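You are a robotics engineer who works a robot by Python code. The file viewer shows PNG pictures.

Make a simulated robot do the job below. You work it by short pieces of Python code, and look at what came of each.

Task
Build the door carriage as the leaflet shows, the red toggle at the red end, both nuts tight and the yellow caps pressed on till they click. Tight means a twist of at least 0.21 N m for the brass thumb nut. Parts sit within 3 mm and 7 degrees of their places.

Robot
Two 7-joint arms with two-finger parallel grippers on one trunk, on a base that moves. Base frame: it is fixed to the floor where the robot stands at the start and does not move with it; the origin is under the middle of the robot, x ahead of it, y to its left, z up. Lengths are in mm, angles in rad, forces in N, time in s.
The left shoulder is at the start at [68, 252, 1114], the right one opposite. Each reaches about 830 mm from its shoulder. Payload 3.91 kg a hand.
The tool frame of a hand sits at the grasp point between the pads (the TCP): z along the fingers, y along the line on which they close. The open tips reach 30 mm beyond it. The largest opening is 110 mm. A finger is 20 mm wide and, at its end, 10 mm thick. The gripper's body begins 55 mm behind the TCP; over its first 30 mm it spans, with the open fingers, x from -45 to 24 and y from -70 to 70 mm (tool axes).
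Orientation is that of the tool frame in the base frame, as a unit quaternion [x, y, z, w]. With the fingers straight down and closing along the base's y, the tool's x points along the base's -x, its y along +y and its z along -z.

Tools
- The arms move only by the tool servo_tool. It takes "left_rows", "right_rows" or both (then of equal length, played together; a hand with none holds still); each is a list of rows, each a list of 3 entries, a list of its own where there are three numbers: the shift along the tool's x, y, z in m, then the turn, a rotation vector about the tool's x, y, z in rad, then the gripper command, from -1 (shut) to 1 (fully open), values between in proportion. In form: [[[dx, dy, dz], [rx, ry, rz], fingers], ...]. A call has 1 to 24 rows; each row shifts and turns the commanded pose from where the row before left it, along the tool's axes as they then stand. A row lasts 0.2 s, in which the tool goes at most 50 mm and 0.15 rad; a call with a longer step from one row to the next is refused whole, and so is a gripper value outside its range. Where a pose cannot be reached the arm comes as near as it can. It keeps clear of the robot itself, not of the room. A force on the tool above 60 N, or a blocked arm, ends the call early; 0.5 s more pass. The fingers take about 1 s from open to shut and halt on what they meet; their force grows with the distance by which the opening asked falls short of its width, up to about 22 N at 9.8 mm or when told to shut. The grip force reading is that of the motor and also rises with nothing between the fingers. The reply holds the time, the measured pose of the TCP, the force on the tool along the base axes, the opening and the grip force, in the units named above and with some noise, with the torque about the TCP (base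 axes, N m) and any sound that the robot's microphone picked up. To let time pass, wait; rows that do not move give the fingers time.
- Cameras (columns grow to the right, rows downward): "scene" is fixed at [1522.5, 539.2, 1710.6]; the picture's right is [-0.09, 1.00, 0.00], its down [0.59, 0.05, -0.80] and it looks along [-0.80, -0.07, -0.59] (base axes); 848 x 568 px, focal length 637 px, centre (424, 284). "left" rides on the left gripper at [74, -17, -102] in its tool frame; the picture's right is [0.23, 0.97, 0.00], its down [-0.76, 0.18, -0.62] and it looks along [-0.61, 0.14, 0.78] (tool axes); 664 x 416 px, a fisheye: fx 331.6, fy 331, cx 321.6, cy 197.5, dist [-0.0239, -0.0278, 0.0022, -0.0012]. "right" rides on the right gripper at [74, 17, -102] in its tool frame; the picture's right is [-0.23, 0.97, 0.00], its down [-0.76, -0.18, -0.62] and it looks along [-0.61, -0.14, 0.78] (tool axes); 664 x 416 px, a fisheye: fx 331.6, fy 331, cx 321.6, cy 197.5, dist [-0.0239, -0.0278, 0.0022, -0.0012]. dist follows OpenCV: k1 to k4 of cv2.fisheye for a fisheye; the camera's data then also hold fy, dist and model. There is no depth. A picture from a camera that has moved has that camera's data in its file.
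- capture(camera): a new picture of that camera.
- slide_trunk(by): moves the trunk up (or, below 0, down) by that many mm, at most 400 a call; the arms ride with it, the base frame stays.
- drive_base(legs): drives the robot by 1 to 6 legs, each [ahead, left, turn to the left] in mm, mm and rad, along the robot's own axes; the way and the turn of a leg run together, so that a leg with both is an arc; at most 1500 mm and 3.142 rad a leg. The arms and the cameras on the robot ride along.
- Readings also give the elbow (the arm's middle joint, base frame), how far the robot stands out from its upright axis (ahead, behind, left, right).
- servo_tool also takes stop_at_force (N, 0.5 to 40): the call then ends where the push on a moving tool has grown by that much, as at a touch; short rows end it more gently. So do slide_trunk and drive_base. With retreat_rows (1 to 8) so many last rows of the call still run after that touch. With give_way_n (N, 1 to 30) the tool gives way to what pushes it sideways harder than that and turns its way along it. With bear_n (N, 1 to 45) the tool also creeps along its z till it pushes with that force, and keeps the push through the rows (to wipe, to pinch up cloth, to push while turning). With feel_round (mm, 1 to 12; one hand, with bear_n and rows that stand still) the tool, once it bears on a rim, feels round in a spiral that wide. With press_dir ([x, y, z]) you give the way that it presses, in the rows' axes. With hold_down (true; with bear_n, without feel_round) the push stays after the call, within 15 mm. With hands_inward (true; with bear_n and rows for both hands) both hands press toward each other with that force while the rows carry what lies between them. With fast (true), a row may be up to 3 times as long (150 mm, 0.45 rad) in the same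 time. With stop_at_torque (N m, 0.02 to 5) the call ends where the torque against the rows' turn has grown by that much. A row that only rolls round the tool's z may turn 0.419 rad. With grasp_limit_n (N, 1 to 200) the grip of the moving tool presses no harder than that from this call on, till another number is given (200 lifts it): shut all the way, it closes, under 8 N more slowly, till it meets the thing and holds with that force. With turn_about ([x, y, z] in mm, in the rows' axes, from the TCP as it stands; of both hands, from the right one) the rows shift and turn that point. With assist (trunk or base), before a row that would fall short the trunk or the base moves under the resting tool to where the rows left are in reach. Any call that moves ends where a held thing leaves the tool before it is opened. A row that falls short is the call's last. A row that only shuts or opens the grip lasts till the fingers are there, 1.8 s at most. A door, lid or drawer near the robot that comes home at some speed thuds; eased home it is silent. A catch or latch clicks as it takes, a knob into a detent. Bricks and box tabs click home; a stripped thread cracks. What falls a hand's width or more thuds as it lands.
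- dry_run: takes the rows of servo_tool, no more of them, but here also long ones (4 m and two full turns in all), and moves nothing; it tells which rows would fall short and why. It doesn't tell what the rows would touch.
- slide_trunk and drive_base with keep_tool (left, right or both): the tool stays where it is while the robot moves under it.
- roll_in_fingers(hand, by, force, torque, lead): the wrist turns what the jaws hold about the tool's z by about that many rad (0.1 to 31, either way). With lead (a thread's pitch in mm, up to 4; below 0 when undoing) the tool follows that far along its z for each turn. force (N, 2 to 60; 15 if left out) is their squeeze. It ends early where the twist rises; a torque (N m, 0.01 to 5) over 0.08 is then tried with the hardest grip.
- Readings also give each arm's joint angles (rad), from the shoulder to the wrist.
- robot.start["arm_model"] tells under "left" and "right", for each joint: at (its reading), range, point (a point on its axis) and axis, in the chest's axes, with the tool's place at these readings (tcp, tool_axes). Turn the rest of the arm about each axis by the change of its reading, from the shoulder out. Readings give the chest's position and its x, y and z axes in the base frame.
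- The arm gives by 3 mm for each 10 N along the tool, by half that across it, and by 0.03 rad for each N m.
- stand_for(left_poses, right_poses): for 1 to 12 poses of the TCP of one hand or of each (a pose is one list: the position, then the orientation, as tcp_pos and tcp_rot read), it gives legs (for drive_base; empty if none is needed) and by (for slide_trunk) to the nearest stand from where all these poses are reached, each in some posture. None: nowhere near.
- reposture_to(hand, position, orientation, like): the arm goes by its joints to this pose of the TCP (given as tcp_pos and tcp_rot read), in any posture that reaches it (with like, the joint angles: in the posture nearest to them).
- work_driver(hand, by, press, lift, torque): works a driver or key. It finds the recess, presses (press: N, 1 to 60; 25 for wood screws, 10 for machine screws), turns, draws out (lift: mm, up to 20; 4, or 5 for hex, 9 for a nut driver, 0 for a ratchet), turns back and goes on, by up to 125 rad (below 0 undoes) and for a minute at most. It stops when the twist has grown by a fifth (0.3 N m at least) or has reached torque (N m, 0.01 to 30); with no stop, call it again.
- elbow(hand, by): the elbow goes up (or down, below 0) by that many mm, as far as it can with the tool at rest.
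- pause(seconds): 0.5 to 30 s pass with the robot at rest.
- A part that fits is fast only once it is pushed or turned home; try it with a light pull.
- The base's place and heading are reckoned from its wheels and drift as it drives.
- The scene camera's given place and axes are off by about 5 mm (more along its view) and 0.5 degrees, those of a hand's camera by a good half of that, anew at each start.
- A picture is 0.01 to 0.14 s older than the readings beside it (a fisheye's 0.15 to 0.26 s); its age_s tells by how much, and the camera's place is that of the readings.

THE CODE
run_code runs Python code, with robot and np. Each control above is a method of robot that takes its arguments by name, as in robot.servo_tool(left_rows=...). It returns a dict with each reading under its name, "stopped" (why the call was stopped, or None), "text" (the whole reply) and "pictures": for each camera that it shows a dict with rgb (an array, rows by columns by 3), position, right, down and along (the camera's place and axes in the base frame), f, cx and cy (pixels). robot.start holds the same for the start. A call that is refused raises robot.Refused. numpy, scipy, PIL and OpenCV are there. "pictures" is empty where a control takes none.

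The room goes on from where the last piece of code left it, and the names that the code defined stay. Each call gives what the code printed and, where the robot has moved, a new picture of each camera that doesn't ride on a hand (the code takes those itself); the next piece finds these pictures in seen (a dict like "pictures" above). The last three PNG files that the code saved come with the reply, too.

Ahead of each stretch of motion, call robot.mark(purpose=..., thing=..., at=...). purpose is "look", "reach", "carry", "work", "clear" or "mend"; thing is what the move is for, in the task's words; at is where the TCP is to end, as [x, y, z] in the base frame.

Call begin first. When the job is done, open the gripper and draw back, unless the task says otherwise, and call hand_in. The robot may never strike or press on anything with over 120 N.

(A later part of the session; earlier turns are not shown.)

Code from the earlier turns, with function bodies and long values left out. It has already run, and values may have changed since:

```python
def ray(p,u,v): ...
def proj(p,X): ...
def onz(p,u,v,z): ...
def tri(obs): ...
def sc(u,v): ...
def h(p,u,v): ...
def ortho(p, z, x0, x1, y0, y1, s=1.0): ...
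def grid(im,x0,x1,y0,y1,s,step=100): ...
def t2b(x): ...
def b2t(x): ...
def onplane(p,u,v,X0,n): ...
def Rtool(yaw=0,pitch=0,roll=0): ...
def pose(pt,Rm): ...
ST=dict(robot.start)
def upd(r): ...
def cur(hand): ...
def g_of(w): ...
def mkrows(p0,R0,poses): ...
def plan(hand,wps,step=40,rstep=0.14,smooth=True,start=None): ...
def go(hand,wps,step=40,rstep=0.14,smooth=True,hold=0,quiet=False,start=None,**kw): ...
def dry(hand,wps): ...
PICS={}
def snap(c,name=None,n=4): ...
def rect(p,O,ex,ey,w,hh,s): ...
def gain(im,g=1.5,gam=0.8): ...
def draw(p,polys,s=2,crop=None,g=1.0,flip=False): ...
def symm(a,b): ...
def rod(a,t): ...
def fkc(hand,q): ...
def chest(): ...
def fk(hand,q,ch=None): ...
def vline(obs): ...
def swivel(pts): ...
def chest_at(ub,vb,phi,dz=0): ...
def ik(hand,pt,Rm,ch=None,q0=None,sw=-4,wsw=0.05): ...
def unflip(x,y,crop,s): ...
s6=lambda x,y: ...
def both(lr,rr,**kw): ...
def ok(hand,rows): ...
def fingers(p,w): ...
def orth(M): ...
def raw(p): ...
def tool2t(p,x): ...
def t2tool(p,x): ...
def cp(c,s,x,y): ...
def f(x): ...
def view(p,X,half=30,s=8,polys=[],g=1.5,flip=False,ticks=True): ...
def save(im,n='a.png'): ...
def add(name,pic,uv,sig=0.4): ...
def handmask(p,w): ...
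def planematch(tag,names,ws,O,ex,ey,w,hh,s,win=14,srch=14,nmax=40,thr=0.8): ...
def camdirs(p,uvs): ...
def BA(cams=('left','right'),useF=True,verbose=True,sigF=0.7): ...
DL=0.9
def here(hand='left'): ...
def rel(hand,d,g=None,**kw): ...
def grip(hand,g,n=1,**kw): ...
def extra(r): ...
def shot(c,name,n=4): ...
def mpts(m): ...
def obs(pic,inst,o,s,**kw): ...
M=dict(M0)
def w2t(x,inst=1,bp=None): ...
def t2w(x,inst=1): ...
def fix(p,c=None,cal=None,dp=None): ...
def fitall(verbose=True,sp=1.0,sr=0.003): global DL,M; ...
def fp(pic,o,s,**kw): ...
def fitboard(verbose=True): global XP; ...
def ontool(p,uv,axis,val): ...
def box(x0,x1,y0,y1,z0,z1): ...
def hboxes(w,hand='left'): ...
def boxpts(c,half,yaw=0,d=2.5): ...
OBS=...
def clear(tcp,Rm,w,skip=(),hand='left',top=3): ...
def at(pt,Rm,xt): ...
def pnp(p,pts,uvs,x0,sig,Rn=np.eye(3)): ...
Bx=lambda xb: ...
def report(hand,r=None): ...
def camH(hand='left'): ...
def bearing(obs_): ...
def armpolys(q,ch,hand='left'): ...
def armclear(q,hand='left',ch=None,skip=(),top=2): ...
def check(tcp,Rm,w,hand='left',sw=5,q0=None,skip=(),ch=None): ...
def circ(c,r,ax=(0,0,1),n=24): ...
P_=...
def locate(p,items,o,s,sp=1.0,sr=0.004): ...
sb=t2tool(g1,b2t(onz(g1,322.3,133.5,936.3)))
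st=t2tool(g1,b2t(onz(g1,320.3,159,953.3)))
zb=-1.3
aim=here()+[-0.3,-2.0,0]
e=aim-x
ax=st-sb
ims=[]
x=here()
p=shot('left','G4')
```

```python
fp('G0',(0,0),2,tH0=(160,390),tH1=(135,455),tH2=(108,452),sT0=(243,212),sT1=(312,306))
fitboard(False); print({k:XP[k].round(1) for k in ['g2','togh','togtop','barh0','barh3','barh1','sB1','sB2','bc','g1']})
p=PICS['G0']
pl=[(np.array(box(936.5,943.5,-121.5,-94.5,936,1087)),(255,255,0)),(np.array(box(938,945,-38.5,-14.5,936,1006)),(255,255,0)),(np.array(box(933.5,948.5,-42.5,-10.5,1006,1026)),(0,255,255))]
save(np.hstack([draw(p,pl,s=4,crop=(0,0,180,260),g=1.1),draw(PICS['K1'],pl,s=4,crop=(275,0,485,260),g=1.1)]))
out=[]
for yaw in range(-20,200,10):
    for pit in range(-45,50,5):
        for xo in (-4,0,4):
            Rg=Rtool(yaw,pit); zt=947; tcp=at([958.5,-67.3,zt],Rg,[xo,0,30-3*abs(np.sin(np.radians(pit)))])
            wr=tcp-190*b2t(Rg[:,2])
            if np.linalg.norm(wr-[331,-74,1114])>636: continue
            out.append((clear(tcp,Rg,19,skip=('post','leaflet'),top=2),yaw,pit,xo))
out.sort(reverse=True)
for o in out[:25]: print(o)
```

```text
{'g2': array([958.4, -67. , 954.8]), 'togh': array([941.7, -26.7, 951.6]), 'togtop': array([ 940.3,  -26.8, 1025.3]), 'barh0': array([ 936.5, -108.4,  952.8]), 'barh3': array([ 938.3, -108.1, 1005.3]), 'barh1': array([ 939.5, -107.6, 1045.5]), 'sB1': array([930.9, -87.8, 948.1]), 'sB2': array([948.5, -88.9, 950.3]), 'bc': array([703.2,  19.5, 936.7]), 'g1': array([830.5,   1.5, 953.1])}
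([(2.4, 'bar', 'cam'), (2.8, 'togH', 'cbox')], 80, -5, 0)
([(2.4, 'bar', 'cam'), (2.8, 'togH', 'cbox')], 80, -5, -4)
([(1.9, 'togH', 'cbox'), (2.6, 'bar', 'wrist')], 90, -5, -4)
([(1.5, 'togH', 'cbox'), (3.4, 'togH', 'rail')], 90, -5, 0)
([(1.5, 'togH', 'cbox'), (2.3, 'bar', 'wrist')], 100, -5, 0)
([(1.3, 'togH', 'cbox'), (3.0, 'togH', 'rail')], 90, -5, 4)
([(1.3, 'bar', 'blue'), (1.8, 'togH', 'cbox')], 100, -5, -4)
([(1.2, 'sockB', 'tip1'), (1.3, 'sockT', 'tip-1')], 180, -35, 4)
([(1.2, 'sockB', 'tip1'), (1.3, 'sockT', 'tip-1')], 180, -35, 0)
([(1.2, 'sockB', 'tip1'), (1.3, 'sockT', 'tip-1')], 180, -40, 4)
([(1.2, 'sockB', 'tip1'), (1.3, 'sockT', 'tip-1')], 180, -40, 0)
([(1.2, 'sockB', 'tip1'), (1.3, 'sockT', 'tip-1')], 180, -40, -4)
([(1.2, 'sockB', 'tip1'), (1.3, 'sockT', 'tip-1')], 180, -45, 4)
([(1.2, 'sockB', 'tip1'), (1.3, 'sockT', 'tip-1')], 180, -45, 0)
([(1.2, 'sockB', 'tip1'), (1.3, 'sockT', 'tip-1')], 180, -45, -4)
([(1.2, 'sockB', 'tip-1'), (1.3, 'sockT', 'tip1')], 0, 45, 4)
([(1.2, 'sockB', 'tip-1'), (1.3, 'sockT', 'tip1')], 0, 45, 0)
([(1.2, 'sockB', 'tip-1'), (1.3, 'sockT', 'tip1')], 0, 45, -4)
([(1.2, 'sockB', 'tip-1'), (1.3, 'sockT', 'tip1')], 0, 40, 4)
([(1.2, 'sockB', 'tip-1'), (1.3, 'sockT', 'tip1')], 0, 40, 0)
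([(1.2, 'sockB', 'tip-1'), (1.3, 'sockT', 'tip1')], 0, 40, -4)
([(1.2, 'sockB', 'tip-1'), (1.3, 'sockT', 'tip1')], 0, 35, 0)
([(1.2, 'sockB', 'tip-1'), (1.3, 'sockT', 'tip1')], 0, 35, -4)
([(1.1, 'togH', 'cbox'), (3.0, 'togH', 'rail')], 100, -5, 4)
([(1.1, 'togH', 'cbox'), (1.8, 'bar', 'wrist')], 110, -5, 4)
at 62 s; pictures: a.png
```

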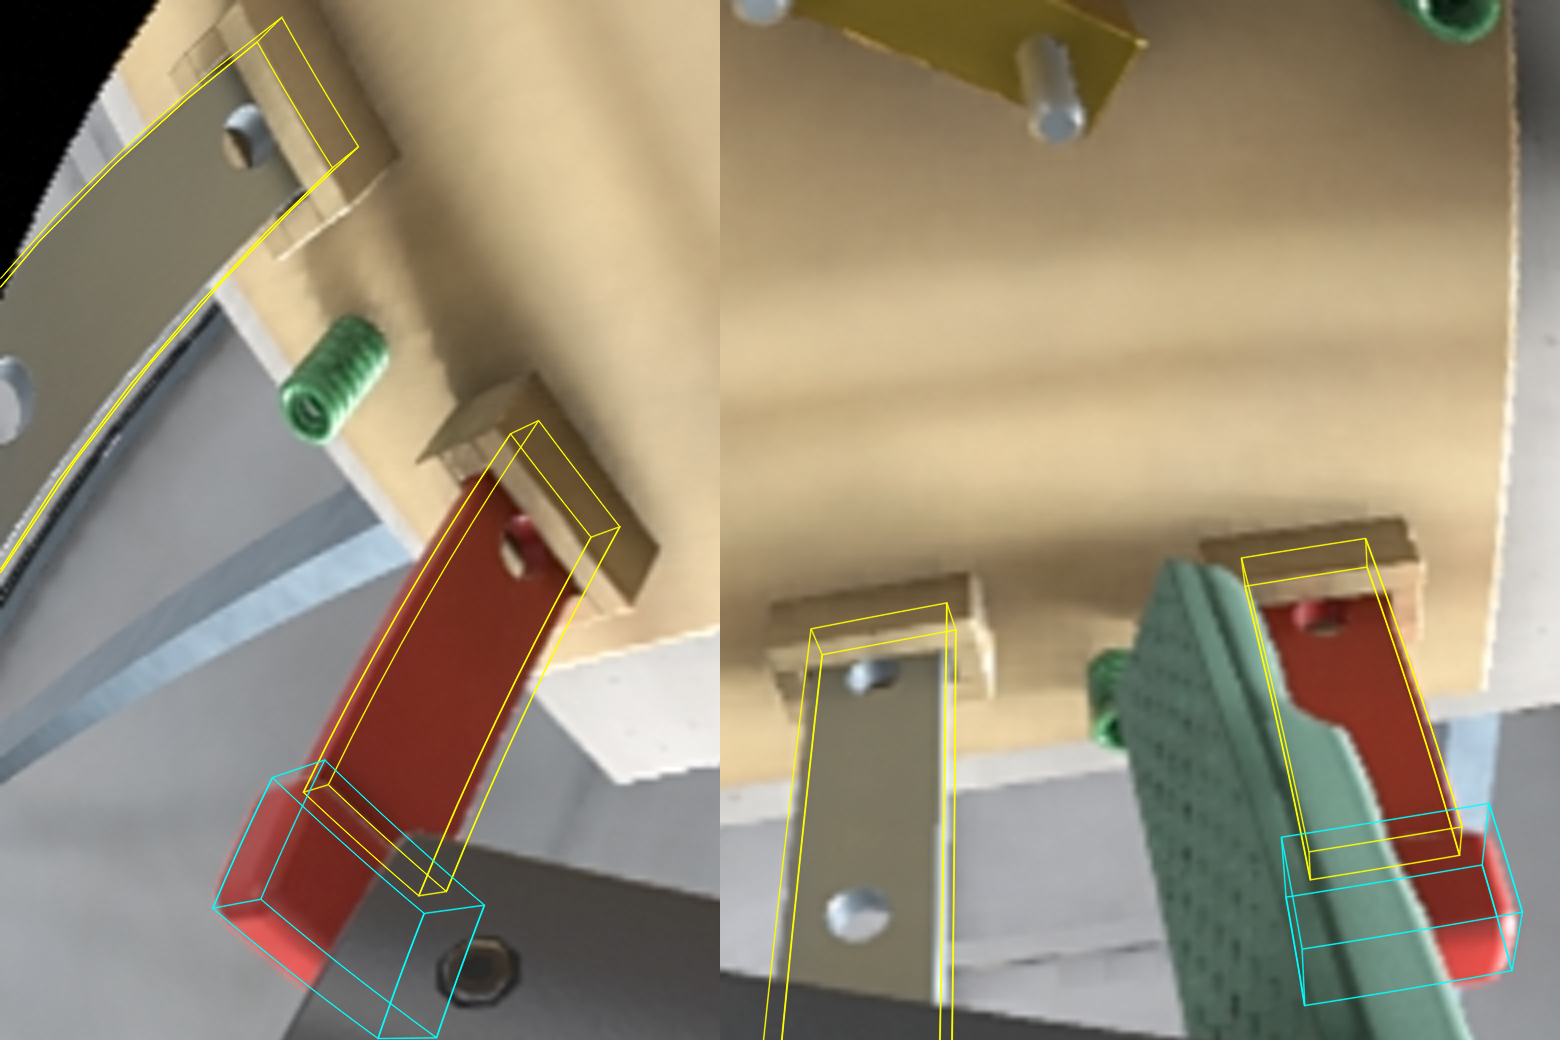

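```python
OBS['bar']=boxpts([940,-108,1011],[3.5,12.5,76])
Rg=Rtool(180,-40); tg=at([961.5,-67.1,950.3],Rg,[0,0,30]); zg=b2t(Rg[:,2]); pre=tg-42*zg
q0=np.array(ST['left_joint angles']); q0[6]=0.5
for s_ in (0,10,20,42,80): check(tg-s_*zg,Rg,19,q0=q0)
check(at(w2t([0,-17,36]),Rtool(90,-40),[0,0,30]),Rtool(90,-40),19)
robot.mark(purpose='clear',thing='green spring',at=list(t2b([634,-72,1045])))
grip('left',g_of(19))
robot.mark(purpose='reach',thing='second green spring',at=list(t2b(tg)))
x=here()
wps=[(x+[0,0,45],),([780,-70,1060],Rtool(150,-22)),(pre+[-45,0,22],Rg),(pre,)]
rows=plan('left',wps,step=35,smooth=False); print(len(rows))
if ok('left',plan('left',wps+[(tg,)],step=45,smooth=False)):
    go('left',wps,step=35,smooth=False,hold=1); p=shot('left','H0'); save(draw(p,[([XP['g2']],(255,0,0))],g=1.1)); print(ST['left_joint angles'])
```

```text
q [ 2.2   1.   -1.73  1.61 -2.07  1.07  0.99] err 0.0 [(30, 'post', 'fa'), (31, 'post', 'fa')] [(1.1, 'sockT', 'tip-1'), (1.4, 'sockB', 'tip1'), (3.4, 'bar', 'fin1')]
q [ 2.22  1.01 -1.74  1.64 -2.06  1.08  1.  ] err 0.0 [(32, 'post', 'fa'), (34, 'post', 'fa')] [(2.9, 'sockB', 'tip1'), (2.9, 'sockT', 'tip-1'), (3.4, 'bar', 'fin1')]
q [ 2.25  1.02 -1.75  1.67 -2.06  1.1   1.  ] err 0.0 [(35, 'post', 'fa'), (37, 'post', 'fa')] [(3.4, 'bar', 'fin1'), (3.4, 'togH', 'fin-1'), (4.0, 'togS', 'fin-1')]
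q [ 2.31  1.05 -1.78  1.73 -2.03  1.13  1.02] err 0.0 [(41, 'post', 'fa'), (44, 'post', 'fa')] [(6.9, 'togH', 'tip-1'), (8.9, 'bar', 'tip1'), (9.4, 'togS', 'tip-1')]
q [ 2.43  1.09 -1.83  1.82 -1.99  1.19  1.04] err 0.0 [(55, 'post', 'fa'), (55, 'post', 'fa')] [(16.7, 'togH', 'tip-1'), (20.8, 'bar', 'tip1'), (24.1, 'togS', 'tip-1')]
q [ 1.16  1.72 -0.63  2.27 -0.93  1.04 -0.91] err 0.0 [(106, 'post', 'wr'), (151, 'post', 'fa')] [(115.5, 'post', 'wrist'), (130.6, 'post', 'blue'), (145.6, 'post', 'rail')]
left tcp [633.8 -72.1 999.7] z [ 0.008  0.256 -0.967] y [-1.     0.018 -0.003] F [ 0.5 -0.2  0.5] M [ 0.    0.   -0.02] w 19.2 gf 0.1 t 62.7
18
left tcp [ 917.1  -66.4 1004.2] z [ 0.642  0.004 -0.766] y [ 0.005 -1.    -0.001] F [0.  1.1 1. ] M [0.01 0.03 0.01] w 19.2 gf 0.1 t 66.9
H0 camH-read [-2.81  0.17 -1.42] fk-read [ 0.04  0.1  -0.47]
[2.267, 1.047, -1.73, 1.719, -2.051, 1.15, 1.014]
at 67 s; pictures: scene, a.png
```

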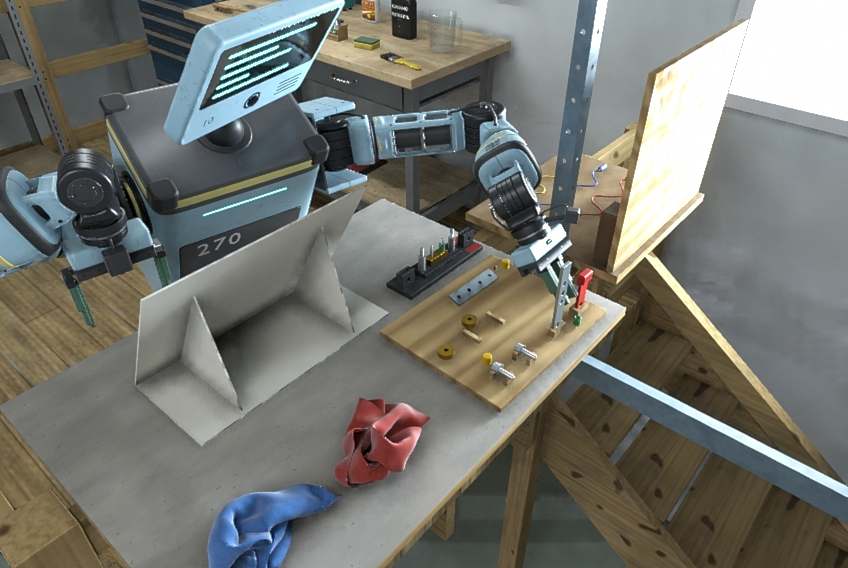

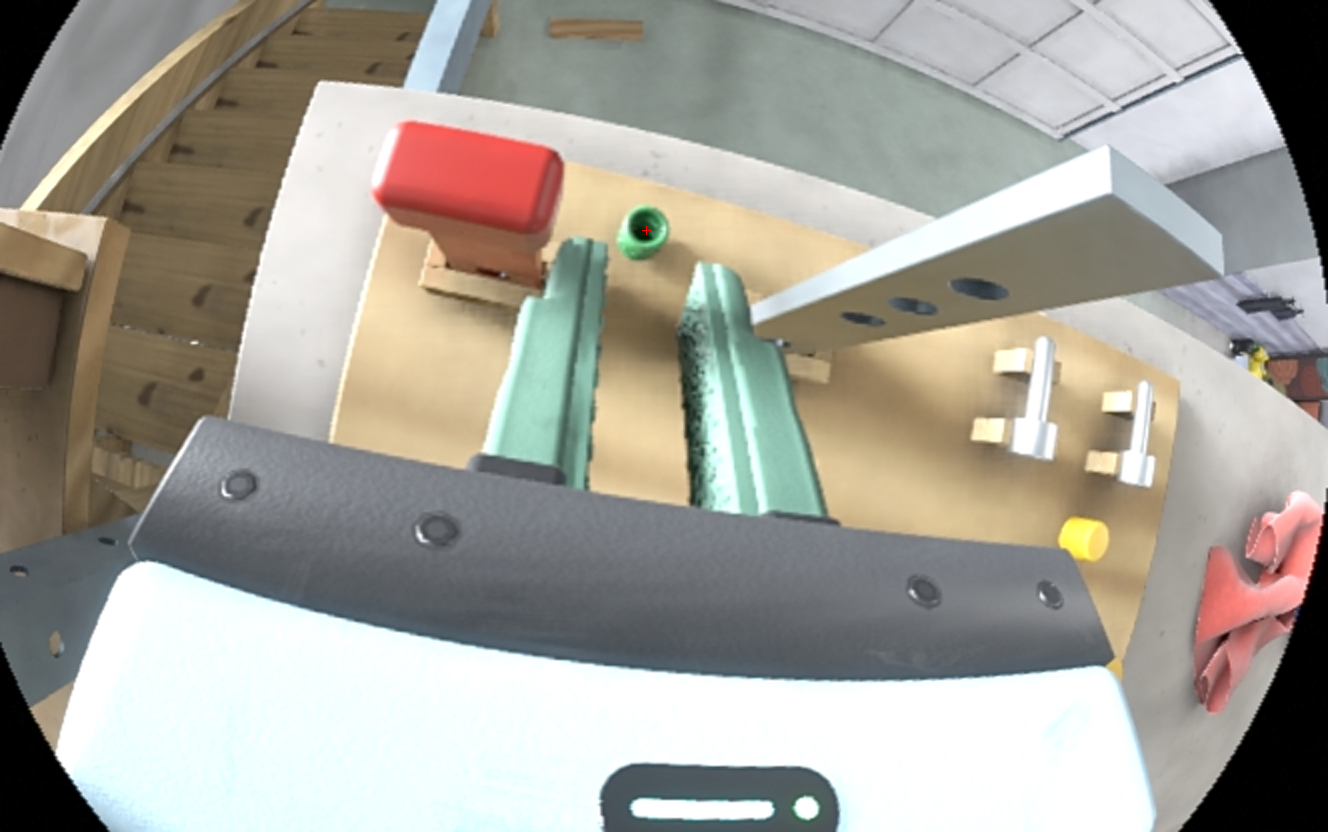

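```python
p=PICS['H0']
g2=b2t(onz(*h(p,650,223),954)); print(g2)
save(draw(p,[],s=6,crop=(470,140,610,300),g=0.95),'b.png')
tg=at([g2[0]+3.0,g2[1],950.0],Rg,[0,0,30])
x=here(); mid=tg-30*zg
go('left',[(mid,),(tg,)],step=6,smooth=False,stop_at_force=2.5)
p=shot('left','H1'); save(view(p,g2,(90,70),6,[(circ(g2,6.1),(255,0,0))]+fingers(p,19.2+2*DL),g=1.0)); print(t2tool(p,g2))
```

```text
[960.815 -67.843 954.   ]
  >> stopped in row 7 (left hand): the force on the tool changed by as much as was asked; the commanded pose now lies on the row's line, as far along as the tool got
left tcp [938.3 -65.8 977.8] z [ 0.644  0.005 -0.765] y [ 0.006 -1.    -0.002] F [ 0.2 -0.2 -0.2] M [-0.01  0.02 -0.01] w 19.2 gf 0.1 t 69.2
H1 camH-read [ 0.23 -1.39 -1.01] fk-read [ 0.85 -1.17  1.59]
crop origin (237, 69) s 6
[ 1.933  2.18  32.695]
at 69 s; pictures: scene, b.png, a.png
```

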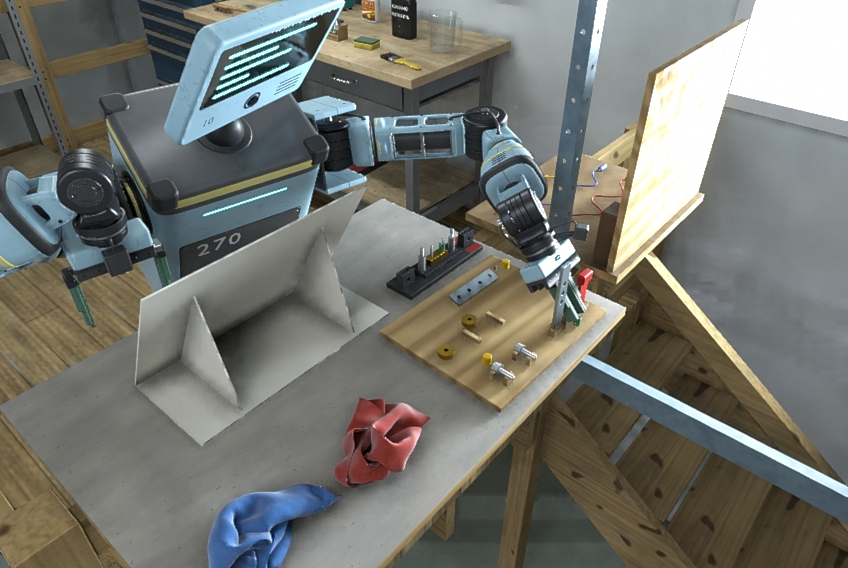

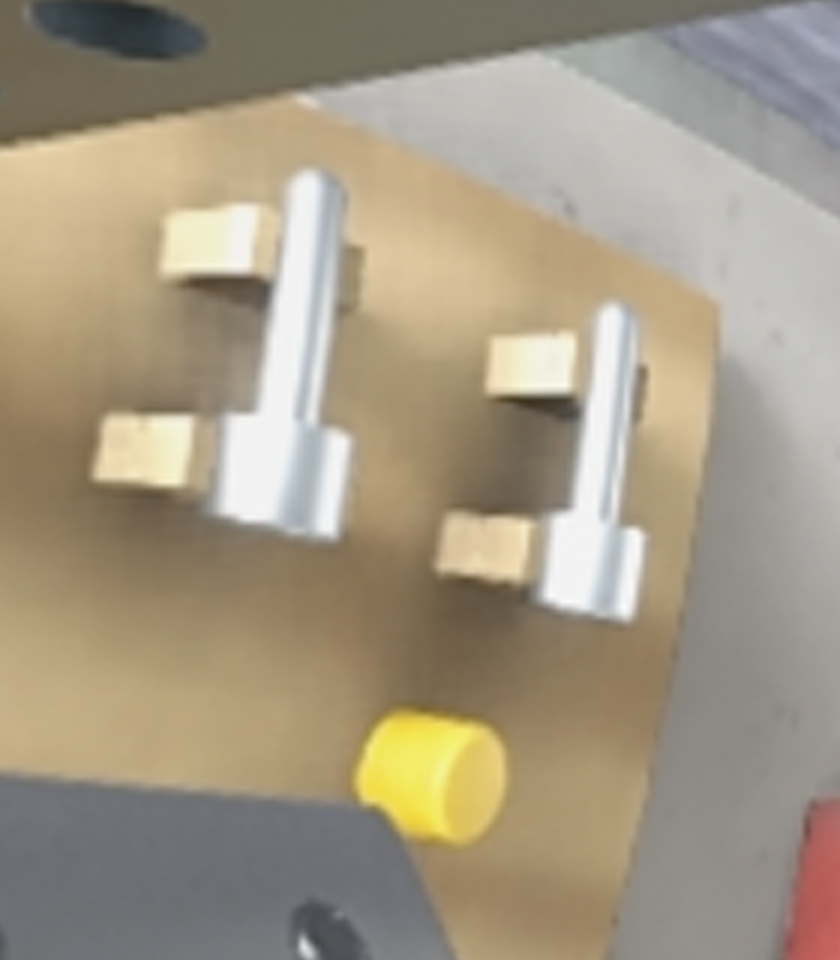

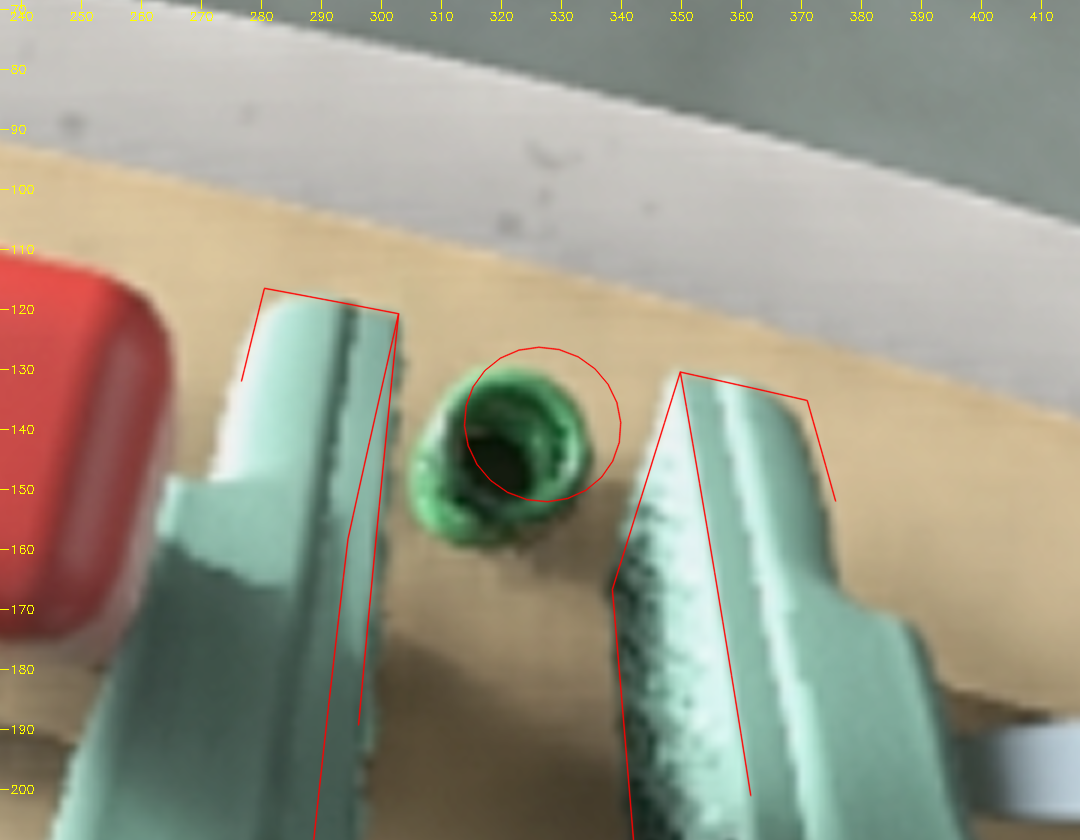

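```python
ALPHA=0.5
x=here()
go('left',[(x+[4,-0.5,0],),(x+[5.5,-0.5,-4],)],step=3,smooth=False,stop_at_force=3)
p=shot('left','H2'); save(draw(p,[],g=1.0)); save(view(p,g2,(90,70),6,fingers(p,19.2+2*DL),g=1.0),'b.png')
```

```text
left tcp [944.3 -68.2 973.9] z [ 0.642  0.005 -0.767] y [ 0.007 -1.    -0.001] F [-0.2  0.1  0.1] M [ 0.    0.03 -0.03] w 19.2 gf 0.0 t 70.3
H2 camH-read [-1.13  0.66 -0.99] fk-read [0.08 0.21 0.8 ]
crop origin (232, 78) s 6
at 70 s; pictures: scene, a.png, b.png
```

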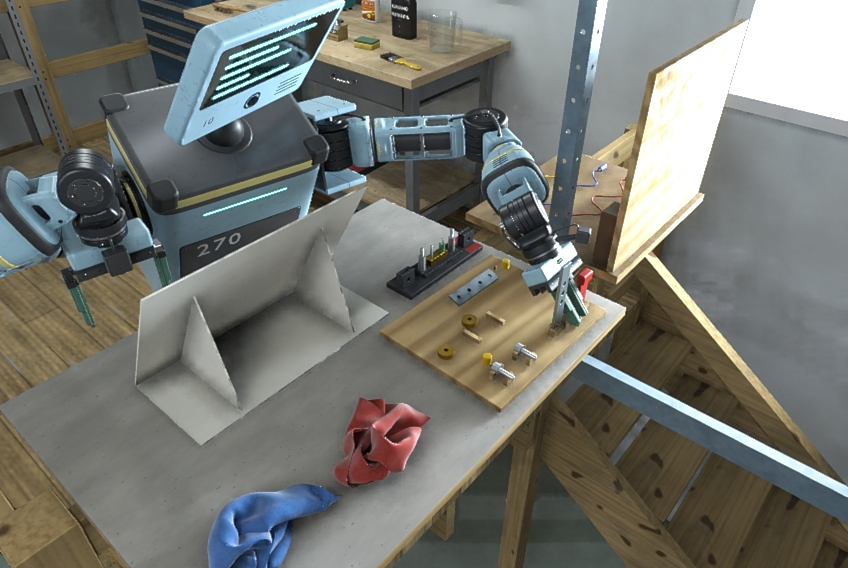

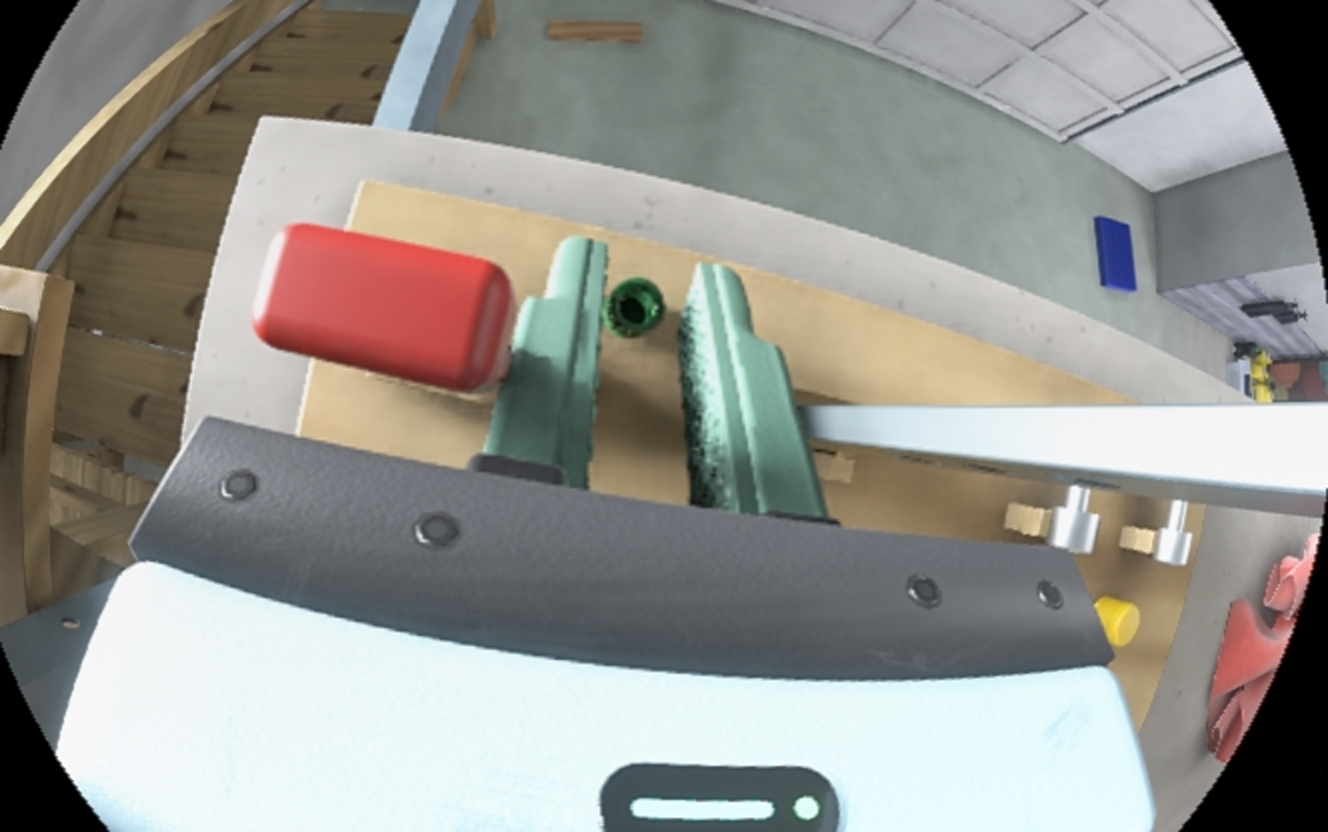

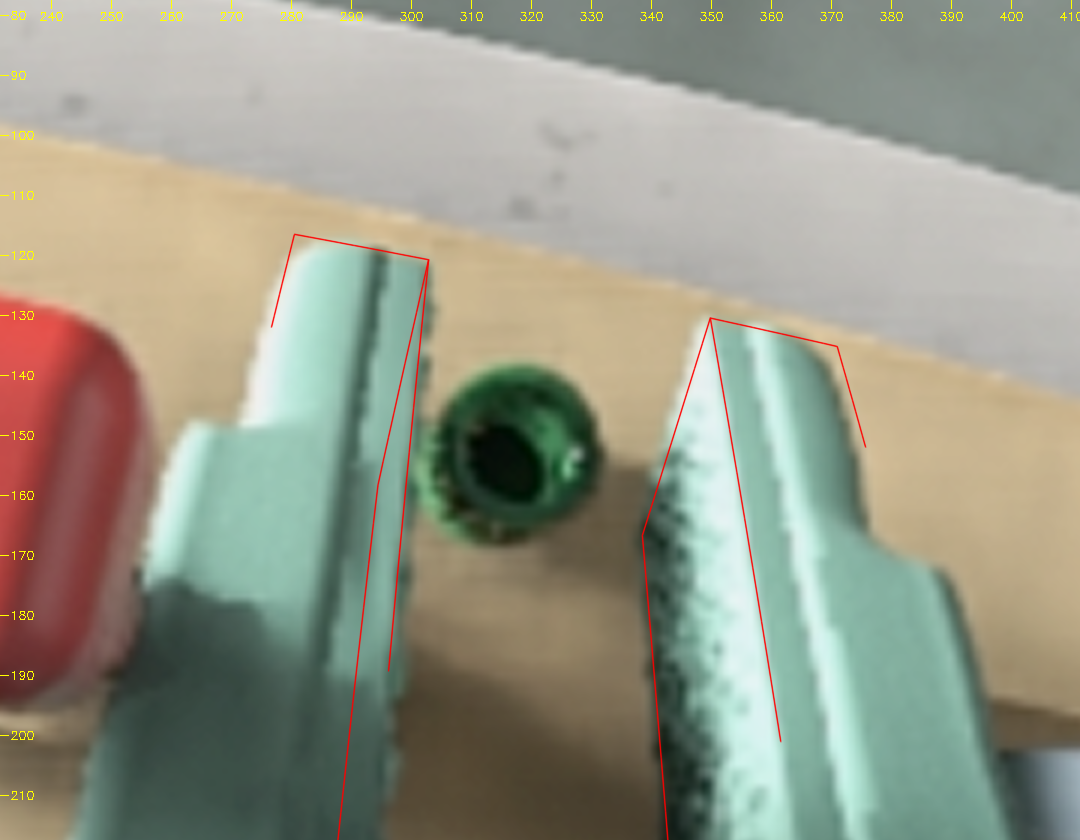

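```python
rel('left',[0,0.6,-2],stop_at_force=3)
grip('left',-1,grasp_limit_n=10)
p=shot('left','H3'); im1=view(p,g2,(45,45),8,g=1.2)
Rs=Rtool(89.3,-40); pinG=w2t([0,-17,53+zb])
c=b2t(onz(p,320.5,152,953.6)); sb2=t2tool(p,[c[0],c[1],936.5]); print(sb2)
tgw=at(pinG+[0,0,6],Rs,sb2)
robot.mark(purpose='carry',thing='second green spring',at=list(t2b(tgw-[0,0,34])))
x=here()
if 9<ST['left_width']<14:
    wps=[(x+[-3,0,18],),(x+[-55,0,55],),([780,-65,1060],Rtool(140,-40)),(tgw+[22,0,14],Rs),(tgw,)]
    if ok('left',plan('left',wps,step=32,smooth=False)):
        go('left',wps,step=32,smooth=False,hold=2); p=shot('left','H4'); P_=mpts(M)
        save(draw(p,[([w2t(v)],(255,255,0)) for v in P_.values()]+[([pinG],(255,0,0))],s=5,crop=(230,0,430,255),g=1.3),'b.png')
        save(np.hstack([im1,view(p,tool2t(p,sb2),(45,45),8,g=1.2)])); print(ST['left_joint angles'],b2t(ST['left_elbow']))
```

```text
left tcp [943.3 -66.7 972. ] z [ 0.642  0.005 -0.767] y [ 0.007 -1.    -0.001] F [-0.7 -1.3  0.7] M [-0.03 -0.02 -0.03] w 19.2 gf 0.1 t 70.9
left tcp [943.2 -66.7 971.9] z [ 0.642  0.005 -0.767] y [ 0.007 -1.    -0.001] F [0.5 0.3 0.8] M [ 0.02 -0.02  0.  ] w 12.4 gf 7.2 t 72.5
H3 camH-read [-0.02 -0.41 -2.15] fk-read [ 1.27 -1.37  1.48]
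crop origin (280, 101) s 8
[-10.734  -0.503  35.8  ]
left tcp [ 634.   -84.4 1031.5] z [-0.005 -0.643 -0.766] y [-1.     0.009 -0.001] F [-0.1  0.2 -0.2] M [-0.01  0.03  0.02] w 12.2 gf 10.7 t 76.9
H4 camH-read [-0.23 -0.37 -0.64] fk-read [ 0.37 -0.14  0.6 ]
crop origin (270, 112) s 8
[2.224, 1.621, -1.497, 2.255, -0.965, 1.225, -0.763] [ 415.99  245.33 1120.  ]
at 77 s; pictures: scene, b.png, a.png
```

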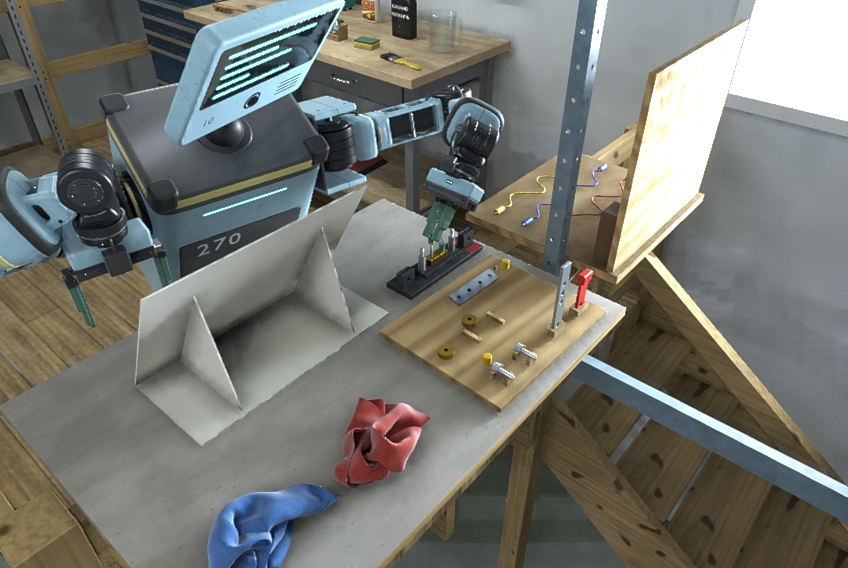

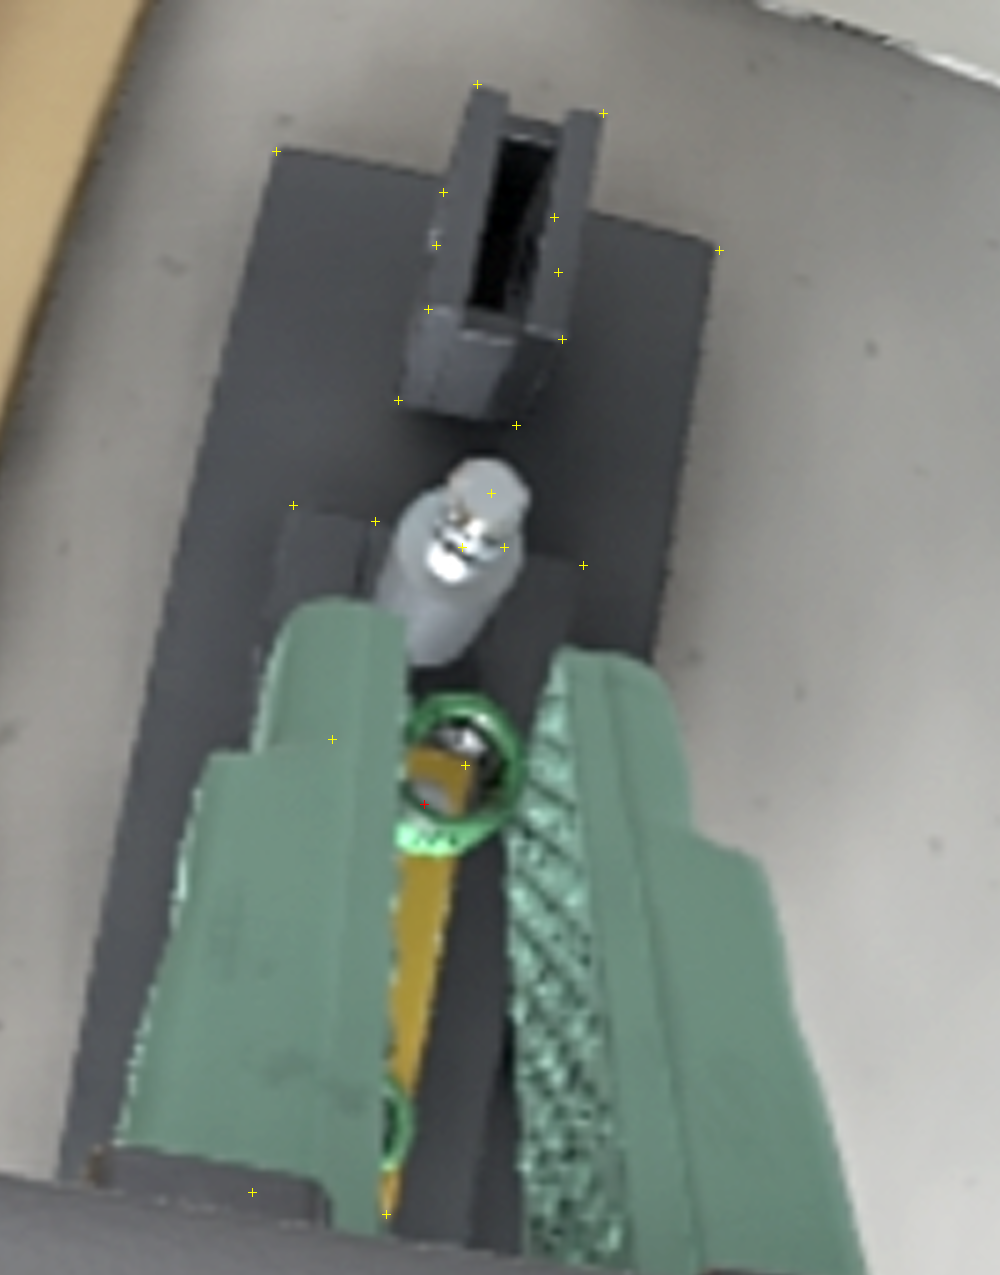

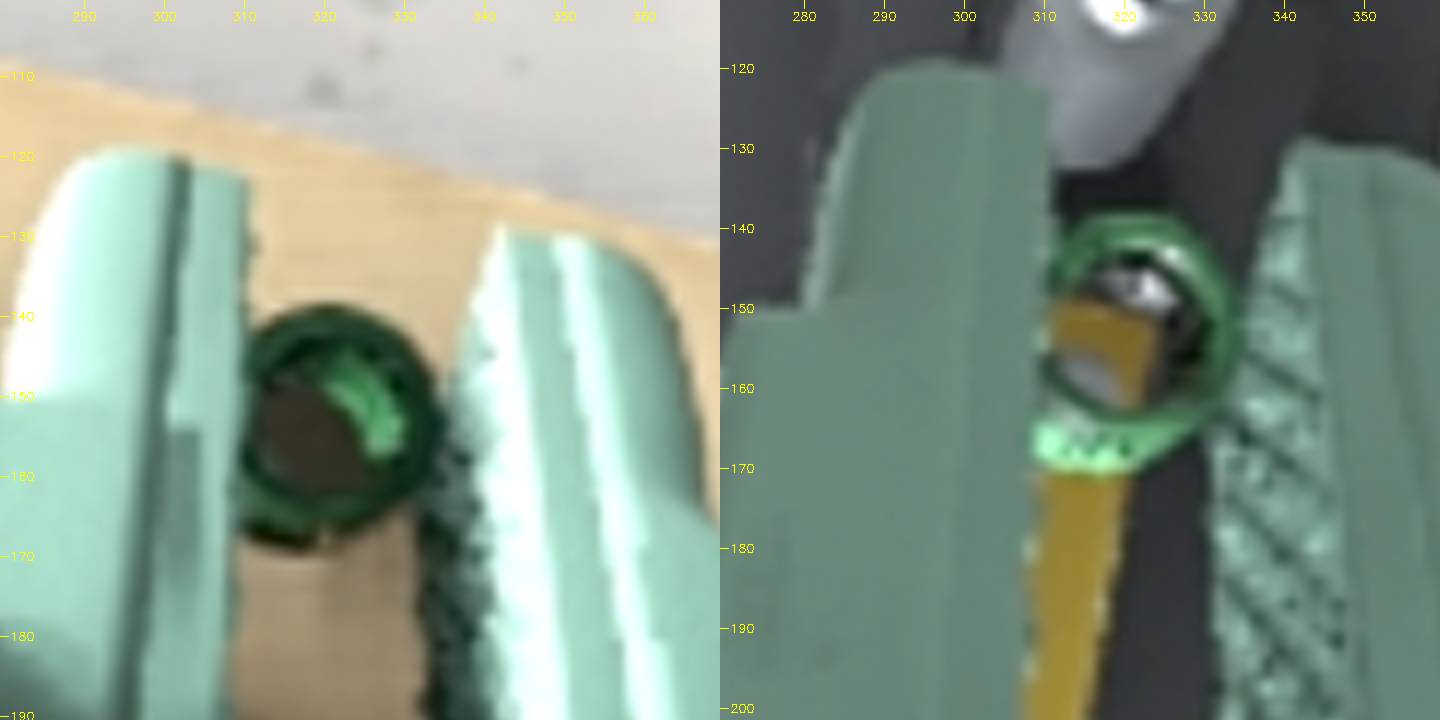

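```python
p=PICS['H4']
obs('H4',1,(230,0),5,plrG=(277,148),plfG=(718,246),ctorG=(472,87),ctofG=(603,114),ctirG=(422,308),ctifG=(561,338),cbirG=(397,402),stG=(489,492),coG=(460,548),railfG=(580,563))
zs=tool2t(p,sb2)[2]
a=b2t(onz(p,315.7,157.9,zs)); b_=b2t(onz(p,314.8,160.8,pinG[2])); print(a,b_,pinG)
e=b_-a; x=here(); aim=x+[e[0],e[1],0]
r=go('left',[(aim+[0,0,-3],),(aim+[0,0,-9],),(aim+[0,0,e[2]-28],)],step=3.5,smooth=False,stop_at_force=3)
p=shot('left','H5'); save(draw(p,[],s=5,crop=(230,0,430,255),g=1.3))
```

```text
[634.077 -98.97  996.836] [633.491 -98.542 989.473] [633.714 -98.682 989.473]
left tcp [634.9 -83.9 996.3] z [-0.007 -0.644 -0.765] y [-1.     0.012 -0.   ] F [-0. -1.  2.] M [-0.01 -0.02 -0.01] w 12.2 gf 10.8 t 79.5
H5 camH-read [-0.86  0.95 -0.15] fk-read [-0.42  0.6   0.47]
at 80 s; pictures: scene, a.png
```

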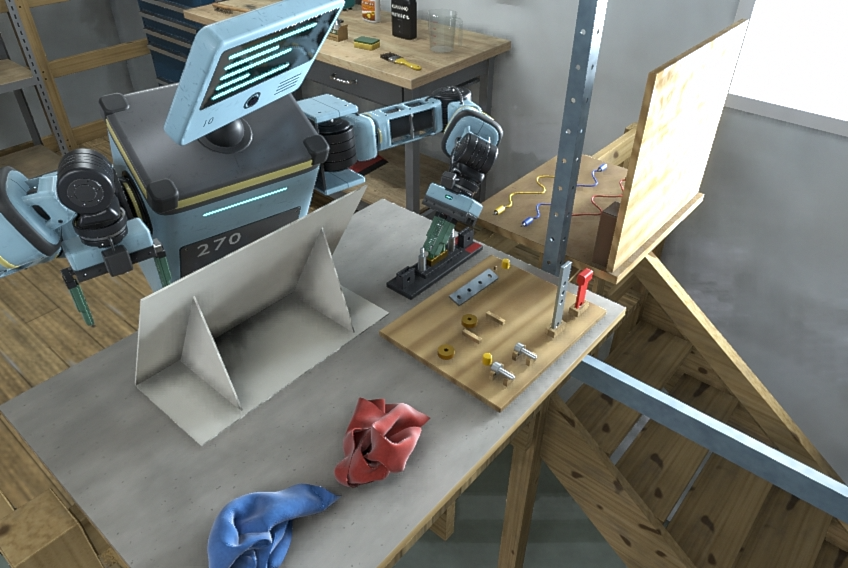

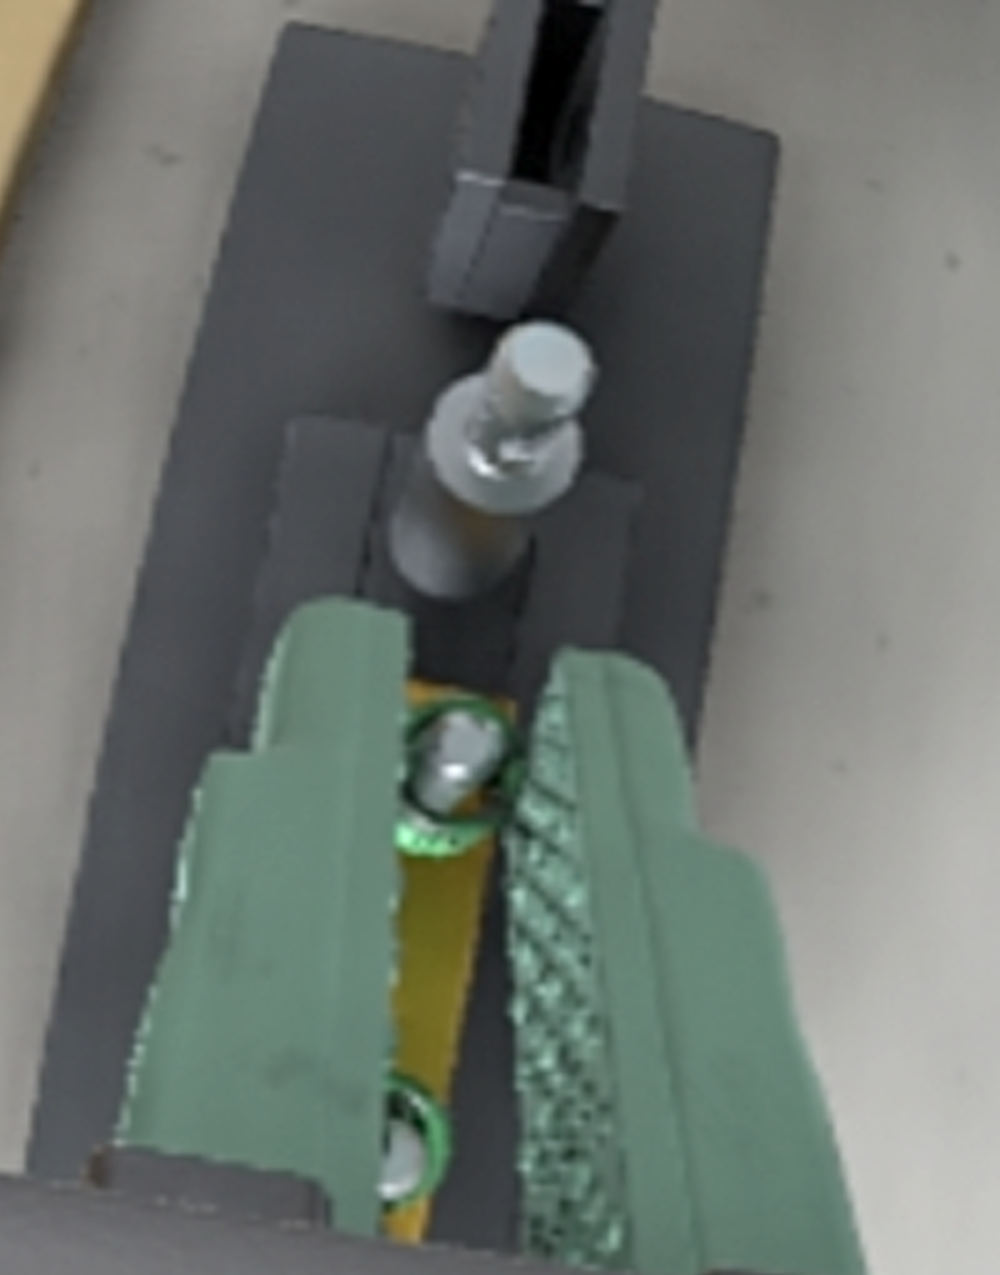

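```python
obs('H5',1,(230,0),5,plrG=(284,20),plfG=(781,135),ctirG=(456,176),ctifG=(624,210),cbirG=(423,298),stG=(550,359),coG=(504,441),railfG=(641,484),railrG=(289,421),grrG=(389,431))
fp('W1',(0,0),5,sF=(888,648),sK=(750,585)); fp('K2',(330,0),5,sF=(651,480),sK=(437,517)); fp('G0',(0,0),2,sF=(994,44),sK=(866,34)); fp('S1',(380,235),6,sF=(655,198),sK=(712,251))
fitboard(False); print({k:XP[k].round(1) for k in ['sF','sK','h1','h2','h3','h4','peg']}, b2t(onz(PICS['W1'],*cp((0,0),5,930,425),936.5)))
robot.mark(purpose='clear',thing='second green spring',at=list(t2b([634,-70,1045])))
grip('left',g_of(20),grasp_limit_n=200)
sc_=(XP['h1']+XP['h2']+XP['h3']+XP['h4'])/4; d_=XP['h1']-XP['h4']; syaw=np.degrees(np.arctan2(-d_[0],d_[1])); print(sc_,syaw)
Rg=Rtool(90+syaw,0)
robot.mark(purpose='reach',thing='steel strip',at=list(t2b([sc_[0]+11,sc_[1],967])))
x=here()
wps=[(x+[0,8,42],),([700,-92,1042],Rtool(88,-15),g_of(56)),([sc_[0]+11,sc_[1],1000],Rg)]
if ok('left',plan('left',wps,step=35,smooth=False)):
    go('left',wps,step=35,smooth=False,hold=1); p=shot('left','T0'); save(draw(p,[([XP[k]],(255,0,0)) for k in ['h1','h2','h3','h4','peg']],g=1.0))
```

```text
{'sF': array([739. , -41.5, 950. ]), 'sK': array([765.9, -42.6, 940.8]), 'h1': array([752. , -56.4, 945.9]), 'h2': array([750.5, -87.4, 945.7]), 'h3': array([ 748.6, -121.7,  946.7]), 'h4': array([ 747.5, -153.7,  946.7]), 'peg': array([740.4, -19.7, 943.1])} [738.474 -70.15  936.5  ]
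left tcp [634.8 -83.9 996.2] z [-0.007 -0.644 -0.765] y [-1.     0.012 -0.   ] F [ 0.3 -0.1 -0.9] M [ 0.01 -0.01  0.05] w 20.2 gf 0.1 t 80.0
[ 749.632 -104.82   946.27 ] -2.6625328501307557
left tcp [ 759.5 -105.2 1000.7] z [-0.002  0.008 -1.   ] y [-0.999  0.05   0.003] F [-0.2  0.6 -0.2] M [-0.   -0.03 -0.01] w 56.1 gf 0.1 t 82.4
T0 camH-read [-0.41  1.5  -0.59] fk-read [-1.46  0.85  0.17]
at 82 s; pictures: scene, a.png
```

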